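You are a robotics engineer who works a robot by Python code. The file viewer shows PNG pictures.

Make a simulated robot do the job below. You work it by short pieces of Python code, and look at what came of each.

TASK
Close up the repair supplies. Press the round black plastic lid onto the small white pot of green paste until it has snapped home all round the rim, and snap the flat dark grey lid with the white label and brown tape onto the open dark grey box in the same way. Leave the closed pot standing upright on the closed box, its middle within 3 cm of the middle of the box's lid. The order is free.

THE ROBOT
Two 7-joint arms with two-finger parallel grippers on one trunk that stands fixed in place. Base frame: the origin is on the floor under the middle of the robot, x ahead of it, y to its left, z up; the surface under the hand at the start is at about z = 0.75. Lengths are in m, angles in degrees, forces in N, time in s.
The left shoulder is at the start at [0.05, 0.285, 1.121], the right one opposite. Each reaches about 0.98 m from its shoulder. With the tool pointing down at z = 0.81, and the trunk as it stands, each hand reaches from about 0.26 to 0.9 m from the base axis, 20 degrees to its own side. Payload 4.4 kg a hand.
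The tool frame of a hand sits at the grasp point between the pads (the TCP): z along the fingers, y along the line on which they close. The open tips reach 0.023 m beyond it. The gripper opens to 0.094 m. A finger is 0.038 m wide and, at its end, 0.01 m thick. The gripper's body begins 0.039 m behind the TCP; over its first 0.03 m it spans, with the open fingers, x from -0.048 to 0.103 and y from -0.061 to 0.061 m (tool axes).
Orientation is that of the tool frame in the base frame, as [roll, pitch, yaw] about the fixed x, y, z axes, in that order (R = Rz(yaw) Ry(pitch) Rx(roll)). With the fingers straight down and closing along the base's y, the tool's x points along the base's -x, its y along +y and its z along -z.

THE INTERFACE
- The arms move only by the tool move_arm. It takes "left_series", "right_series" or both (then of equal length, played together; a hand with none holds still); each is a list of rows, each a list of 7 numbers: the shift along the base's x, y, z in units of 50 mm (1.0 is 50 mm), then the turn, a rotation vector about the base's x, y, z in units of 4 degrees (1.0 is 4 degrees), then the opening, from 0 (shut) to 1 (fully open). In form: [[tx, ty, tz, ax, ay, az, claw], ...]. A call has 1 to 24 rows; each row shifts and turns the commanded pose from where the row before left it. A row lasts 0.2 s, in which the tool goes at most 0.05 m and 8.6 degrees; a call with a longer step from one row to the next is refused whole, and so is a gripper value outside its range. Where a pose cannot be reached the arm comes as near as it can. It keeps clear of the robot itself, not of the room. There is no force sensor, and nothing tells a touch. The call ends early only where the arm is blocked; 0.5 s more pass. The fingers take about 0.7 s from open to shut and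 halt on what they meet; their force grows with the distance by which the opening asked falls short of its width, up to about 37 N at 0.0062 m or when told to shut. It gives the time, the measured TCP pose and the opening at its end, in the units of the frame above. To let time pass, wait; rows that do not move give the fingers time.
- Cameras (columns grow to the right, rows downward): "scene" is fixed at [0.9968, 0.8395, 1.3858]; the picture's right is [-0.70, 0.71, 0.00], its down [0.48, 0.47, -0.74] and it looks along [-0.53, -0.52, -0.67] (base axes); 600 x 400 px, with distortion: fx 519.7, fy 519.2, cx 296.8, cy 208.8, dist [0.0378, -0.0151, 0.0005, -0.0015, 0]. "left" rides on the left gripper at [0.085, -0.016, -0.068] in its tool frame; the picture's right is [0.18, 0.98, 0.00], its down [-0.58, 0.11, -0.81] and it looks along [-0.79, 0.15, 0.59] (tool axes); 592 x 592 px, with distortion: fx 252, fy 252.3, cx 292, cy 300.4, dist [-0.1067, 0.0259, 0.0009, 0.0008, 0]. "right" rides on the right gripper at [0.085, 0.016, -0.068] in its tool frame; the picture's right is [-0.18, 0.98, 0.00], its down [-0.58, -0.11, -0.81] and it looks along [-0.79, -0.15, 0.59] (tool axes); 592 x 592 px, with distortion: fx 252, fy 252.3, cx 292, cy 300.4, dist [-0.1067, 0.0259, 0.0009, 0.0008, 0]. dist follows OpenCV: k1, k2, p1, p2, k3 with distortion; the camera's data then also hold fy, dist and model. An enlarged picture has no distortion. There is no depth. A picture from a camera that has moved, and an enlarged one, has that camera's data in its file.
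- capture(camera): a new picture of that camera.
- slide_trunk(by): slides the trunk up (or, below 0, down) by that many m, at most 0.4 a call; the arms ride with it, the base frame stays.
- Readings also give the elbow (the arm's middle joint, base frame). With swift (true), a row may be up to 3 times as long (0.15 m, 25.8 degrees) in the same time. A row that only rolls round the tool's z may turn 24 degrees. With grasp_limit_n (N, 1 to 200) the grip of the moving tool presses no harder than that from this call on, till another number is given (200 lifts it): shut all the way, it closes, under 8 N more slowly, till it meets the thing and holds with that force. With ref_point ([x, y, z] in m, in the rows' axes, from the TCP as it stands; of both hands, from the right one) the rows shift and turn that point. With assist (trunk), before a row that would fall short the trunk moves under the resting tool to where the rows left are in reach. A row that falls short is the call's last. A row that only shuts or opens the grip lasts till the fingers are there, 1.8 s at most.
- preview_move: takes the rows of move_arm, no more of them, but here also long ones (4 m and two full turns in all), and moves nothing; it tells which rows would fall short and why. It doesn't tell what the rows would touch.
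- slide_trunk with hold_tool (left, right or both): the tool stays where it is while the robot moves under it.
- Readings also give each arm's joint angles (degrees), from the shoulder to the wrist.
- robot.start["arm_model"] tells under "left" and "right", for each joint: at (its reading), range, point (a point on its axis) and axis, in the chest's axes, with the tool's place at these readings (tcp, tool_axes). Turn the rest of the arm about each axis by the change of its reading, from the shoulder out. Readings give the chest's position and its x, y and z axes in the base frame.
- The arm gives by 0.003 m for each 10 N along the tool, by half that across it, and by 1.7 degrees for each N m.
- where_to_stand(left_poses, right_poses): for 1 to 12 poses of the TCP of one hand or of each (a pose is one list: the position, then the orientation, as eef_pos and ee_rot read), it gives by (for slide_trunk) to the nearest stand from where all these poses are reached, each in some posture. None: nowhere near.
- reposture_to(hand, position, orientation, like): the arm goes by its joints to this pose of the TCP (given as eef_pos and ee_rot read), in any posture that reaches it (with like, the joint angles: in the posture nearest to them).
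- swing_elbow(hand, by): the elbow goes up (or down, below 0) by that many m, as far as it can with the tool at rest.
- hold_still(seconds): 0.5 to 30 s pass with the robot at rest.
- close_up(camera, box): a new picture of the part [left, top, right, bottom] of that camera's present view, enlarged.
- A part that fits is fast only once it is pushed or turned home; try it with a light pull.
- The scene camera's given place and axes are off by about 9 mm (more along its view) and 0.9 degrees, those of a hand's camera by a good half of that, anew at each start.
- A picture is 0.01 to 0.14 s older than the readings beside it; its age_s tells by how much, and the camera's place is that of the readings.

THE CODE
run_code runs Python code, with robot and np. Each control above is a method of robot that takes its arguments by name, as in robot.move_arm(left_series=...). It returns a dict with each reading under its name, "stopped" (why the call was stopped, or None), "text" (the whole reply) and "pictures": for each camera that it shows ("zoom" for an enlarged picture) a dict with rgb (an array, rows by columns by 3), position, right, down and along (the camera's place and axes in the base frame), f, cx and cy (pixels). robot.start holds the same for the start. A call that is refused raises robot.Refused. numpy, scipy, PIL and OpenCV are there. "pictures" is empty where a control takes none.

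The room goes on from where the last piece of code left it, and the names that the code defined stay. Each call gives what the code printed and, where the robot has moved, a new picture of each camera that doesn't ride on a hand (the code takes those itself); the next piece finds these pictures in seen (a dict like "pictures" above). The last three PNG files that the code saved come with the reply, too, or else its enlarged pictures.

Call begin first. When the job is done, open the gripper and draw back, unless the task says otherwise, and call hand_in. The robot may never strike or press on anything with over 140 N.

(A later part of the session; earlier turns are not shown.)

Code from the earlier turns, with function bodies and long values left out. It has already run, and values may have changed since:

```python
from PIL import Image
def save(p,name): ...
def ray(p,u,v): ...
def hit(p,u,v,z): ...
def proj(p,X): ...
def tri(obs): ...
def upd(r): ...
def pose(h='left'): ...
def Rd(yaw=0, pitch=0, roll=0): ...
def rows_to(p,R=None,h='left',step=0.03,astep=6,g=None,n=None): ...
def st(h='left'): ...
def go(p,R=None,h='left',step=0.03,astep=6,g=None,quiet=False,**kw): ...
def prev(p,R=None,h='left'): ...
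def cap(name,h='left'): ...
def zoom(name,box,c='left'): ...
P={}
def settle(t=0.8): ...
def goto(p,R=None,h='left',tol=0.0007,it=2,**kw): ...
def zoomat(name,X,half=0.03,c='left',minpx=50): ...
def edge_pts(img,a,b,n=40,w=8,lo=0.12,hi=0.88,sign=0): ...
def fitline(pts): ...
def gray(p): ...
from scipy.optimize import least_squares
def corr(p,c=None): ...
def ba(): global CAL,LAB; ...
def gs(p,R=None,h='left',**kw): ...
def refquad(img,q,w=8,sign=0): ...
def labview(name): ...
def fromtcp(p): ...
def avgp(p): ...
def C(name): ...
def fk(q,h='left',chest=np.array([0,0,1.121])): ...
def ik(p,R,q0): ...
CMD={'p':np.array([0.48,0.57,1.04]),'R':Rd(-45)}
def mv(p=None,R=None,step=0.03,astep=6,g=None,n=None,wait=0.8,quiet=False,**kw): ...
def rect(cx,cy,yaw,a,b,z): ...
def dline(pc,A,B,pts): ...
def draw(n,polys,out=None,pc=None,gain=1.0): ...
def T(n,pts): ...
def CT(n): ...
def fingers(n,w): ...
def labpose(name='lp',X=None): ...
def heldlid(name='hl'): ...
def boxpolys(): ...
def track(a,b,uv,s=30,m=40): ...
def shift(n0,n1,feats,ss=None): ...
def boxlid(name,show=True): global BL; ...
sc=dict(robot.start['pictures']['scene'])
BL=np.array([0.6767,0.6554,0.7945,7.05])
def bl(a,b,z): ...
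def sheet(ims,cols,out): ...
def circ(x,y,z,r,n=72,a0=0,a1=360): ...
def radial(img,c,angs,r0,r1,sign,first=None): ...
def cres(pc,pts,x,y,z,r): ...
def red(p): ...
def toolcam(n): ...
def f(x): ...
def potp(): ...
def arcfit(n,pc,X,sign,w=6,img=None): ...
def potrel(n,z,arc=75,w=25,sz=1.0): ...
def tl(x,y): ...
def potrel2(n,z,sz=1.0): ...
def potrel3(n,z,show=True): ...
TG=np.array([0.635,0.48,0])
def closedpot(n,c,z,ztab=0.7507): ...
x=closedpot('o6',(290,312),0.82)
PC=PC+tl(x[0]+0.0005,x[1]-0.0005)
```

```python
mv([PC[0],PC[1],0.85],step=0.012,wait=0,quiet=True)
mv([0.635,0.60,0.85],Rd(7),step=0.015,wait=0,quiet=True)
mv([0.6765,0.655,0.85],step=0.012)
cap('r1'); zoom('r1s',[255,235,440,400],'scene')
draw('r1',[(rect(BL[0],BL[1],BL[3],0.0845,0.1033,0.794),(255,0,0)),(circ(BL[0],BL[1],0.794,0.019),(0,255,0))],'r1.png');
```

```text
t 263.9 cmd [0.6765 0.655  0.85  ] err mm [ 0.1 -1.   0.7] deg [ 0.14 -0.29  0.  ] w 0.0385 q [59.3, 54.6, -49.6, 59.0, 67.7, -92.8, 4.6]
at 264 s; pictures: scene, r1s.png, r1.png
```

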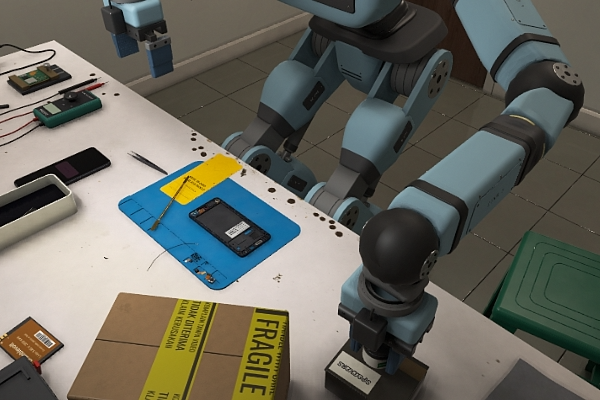

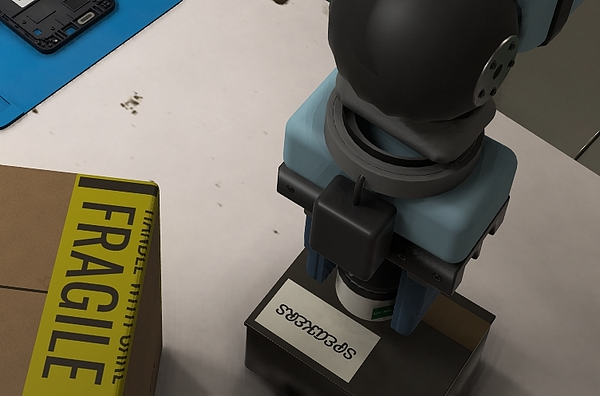

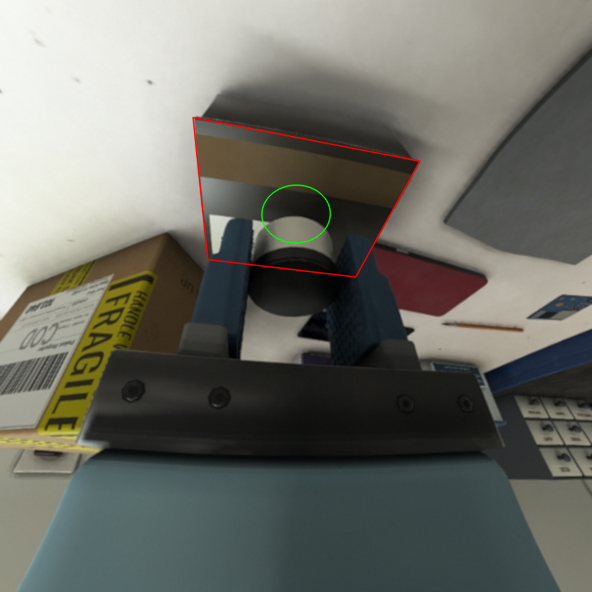

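```python
mv([0.6765,0.655,0.827],step=0.006,wait=0.3)
mv([0.6765,0.655,0.8225],step=0.0015,wait=0.5)
mv([0.6765,0.655,0.8205],step=0.001)
zoom('r2',[200,180,390,370])
mv(g=0.75,n=1,wait=0.8)
mv([0.6765,0.655,0.88],step=0.01)
zoomat('r3',[0.6765,0.655,0.80],0.08); zoom('r3s',[315,315,440,400],'scene')
sheet([P[n]['rgb'] for n in['r2','r3']],2,'o.png')
```

```text
Traceback (most recent call last):
  File "code53", line 2, in <module>
    mv([0.6765,0.655,0.827],step=0.006,wait=0.3)
    ~~^^^^^^^^^^^^^^^^^^^^^^^^^^^^^^^^^^^^^^^^^^
  File "code15", line 15, in mv
    if wait: r=settle(wait)
               ~~~~~~^^^^^^
  File "code6", line 3, in settle
    return upd(robot.hold_still(seconds=t))
               ~~~~~~~~~~~~~~~~^^^^^^^^^^^
Refused: 0.3 is not a number from 0.5 to 30
at 265 s; pictures: scene
```

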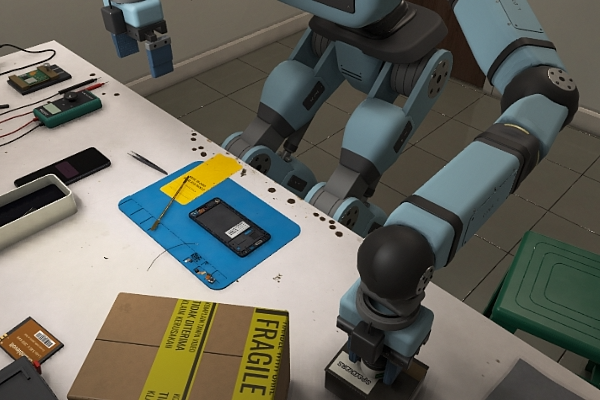

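```python
print(CMD['p'])
mv([0.6765,0.655,0.8225],step=0.0015,wait=0.5)
mv([0.6765,0.655,0.8205],step=0.001)
zoom('r2',[200,180,390,370])
mv(g=0.75,n=1,wait=0.8)
mv([0.6765,0.655,0.88],step=0.01)
zoomat('r3',[0.6765,0.655,0.80],0.08); zoom('r3s',[315,315,440,400],'scene')
sheet([P[n]['rgb'] for n in['r2','r3']],2,'o.png')
```

```text
[0.6765 0.655  0.827 ]
t 266.2 cmd [0.6765 0.655  0.8225] err mm [-0.2 -1.2  2. ] deg [ 0.14 -0.29  0.  ] w 0.0385 q [57.5, 53.6, -49.6, 57.3, 67.3, -90.4, 3.8]
t 267.6 cmd [0.6765 0.655  0.8205] err mm [ 0.1 -1.5  3.4] deg [ 0.15 -0.38  0.1 ] w 0.0385 q [57.3, 53.7, -49.5, 57.6, 67.4, -90.3, 4.0]
t 269.1 cmd [0.6765 0.655  0.8205] err mm [-1.3 -2.3  0.7] deg [ 0.15 -0.38  0.1 ] w 0.0709 q [57.2, 53.6, -49.6, 57.3, 67.3, -90.1, 3.9]
t 271.5 cmd [0.6765 0.655  0.88  ] err mm [-1.3 -0.4  2.2] deg [ 0.15 -0.38  0.1 ] w 0.0709 q [61.3, 55.3, -49.5, 60.0, 68.1, -95.3, 4.9]
at 271 s; pictures: scene, r3.png, r3s.png, o.png
```

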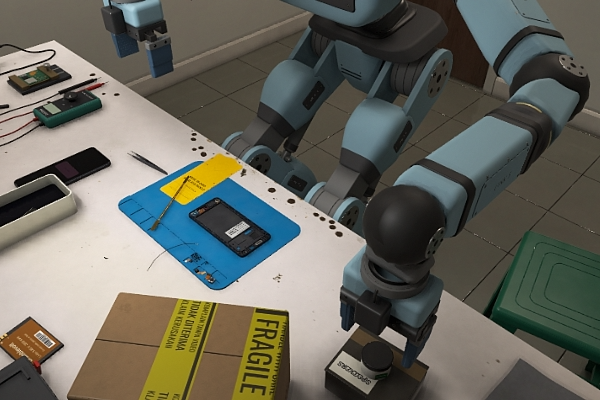

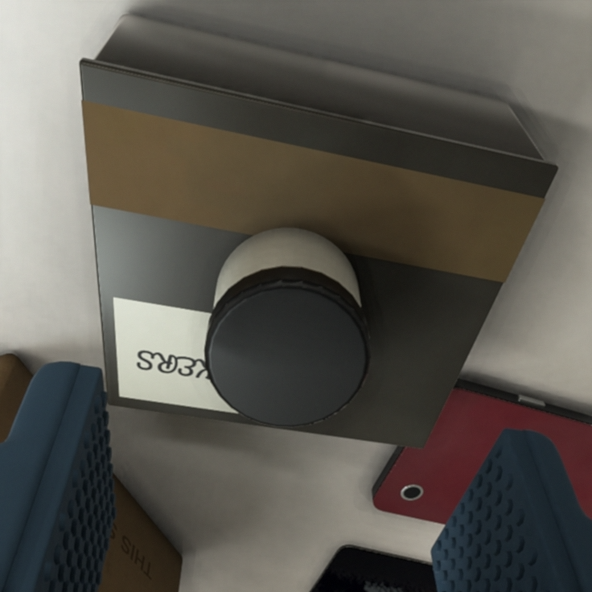

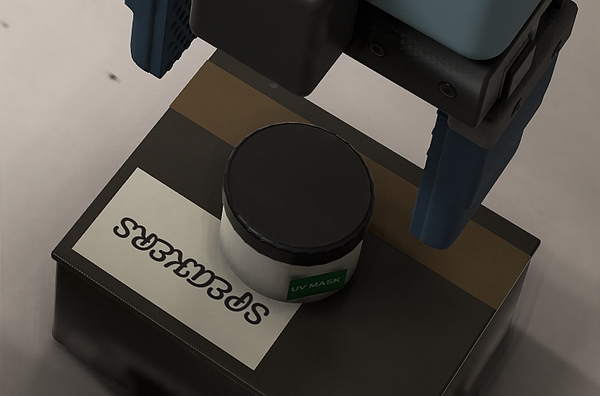

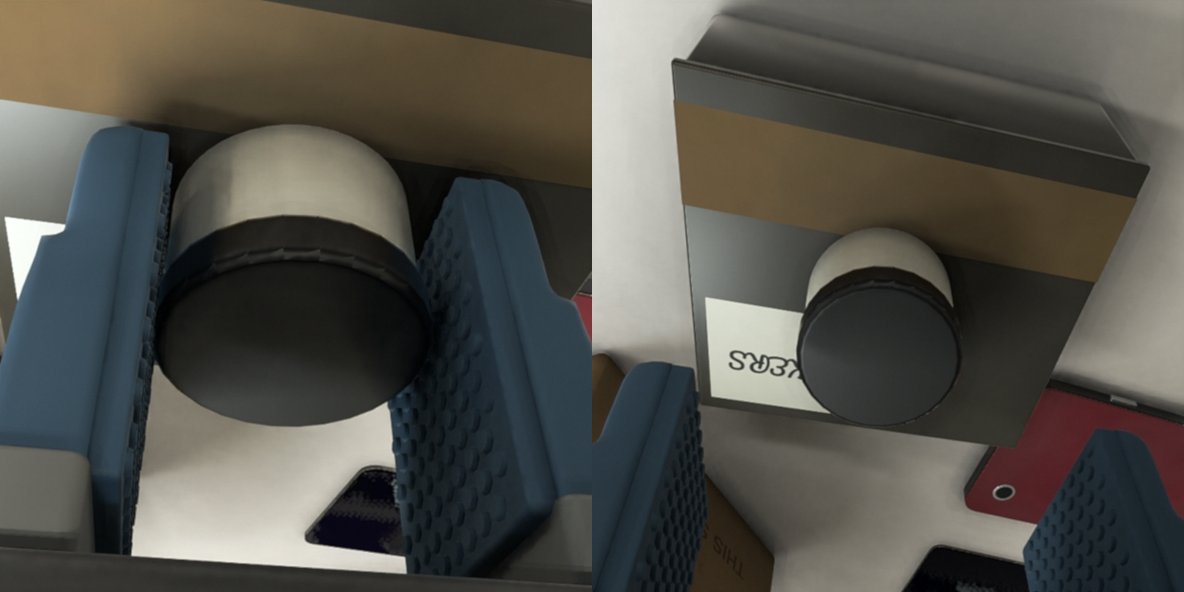

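```python
pc=C('r3')
mid=np.mean([hit(pc,u,v,0.794) for u,v in [(80,62),(558,167),(424,447),(107,404)]],0)
pot=np.mean([hit(pc,u,v,0.821) for u,v in [(205,350),(370,358),(290,281),(286,427)]],0)
print('box lid middle',mid,'pot',pot,'offset mm',np.linalg.norm((mid-pot)[:2])*1000)
mv([0.66,0.655,0.91],g=1.0,step=0.015,wait=0,quiet=True)
mv([0.52,0.64,0.91],wait=0,quiet=True)
mv([0.52,0.64,0.84],Rd(7,pitch=-22),step=0.015)
zoomat('t1',[0.6765,0.655,0.79],0.07)
mv([0.45,0.56,1.0],Rd(0))
settle(5)
zoom('t2',[305,305,445,400],'scene')
s=robot.capture(camera='scene')['pictures']['scene']
d=np.abs(np.asarray(s['rgb']).astype(int)-np.asarray(sc['rgb']).astype(int)).sum(2); Image.fromarray(np.clip(d*2,0,255).astype(np.uint8)).save('o.png')
```

```text
box lid middle [0.6765 0.656  0.794 ] pot [0.6752 0.6533 0.821 ] offset mm 3.0246855906006758
t 276.1 cmd [0.52 0.64 0.84] err mm [ 0.1 -1.5  1. ] deg [-0.28 -0.03 -0.01] w 0.094 q [35.2, 87.4, -51.0, 101.2, 75.6, -54.6, 24.7]
t 278.7 cmd [0.45 0.56 1.  ] err mm [-0.2 -2.2  2.5] deg [-0.  -0.   0.2] w 0.094 q [46.2, 87.9, -38.7, 112.8, 91.7, -97.6, 24.5]
at 284 s; pictures: scene, t1.png, t2.png, o.png
```

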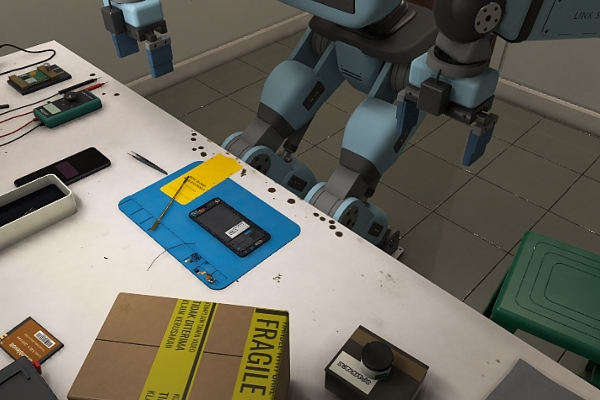

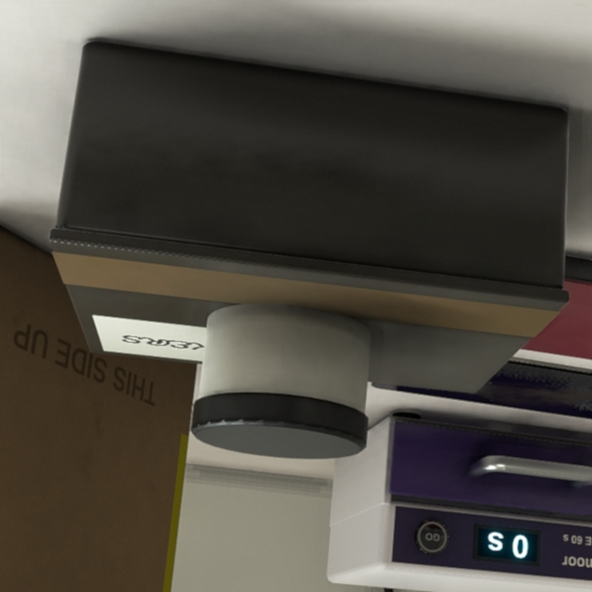

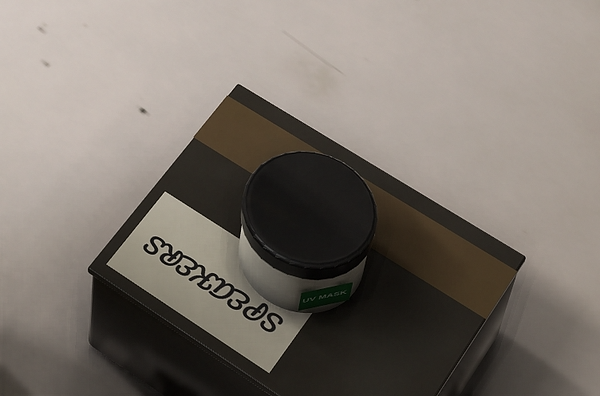

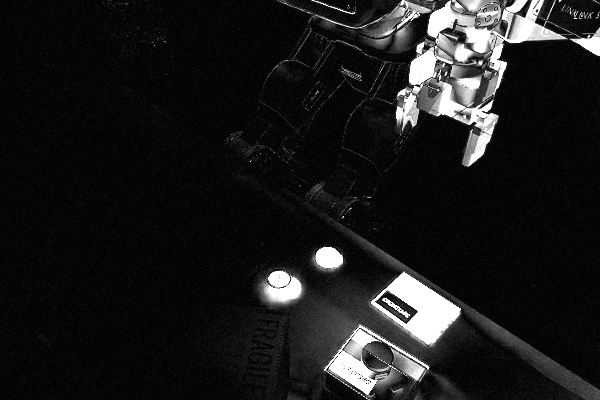

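Request:
hand_in()

```text
Handed in.
```

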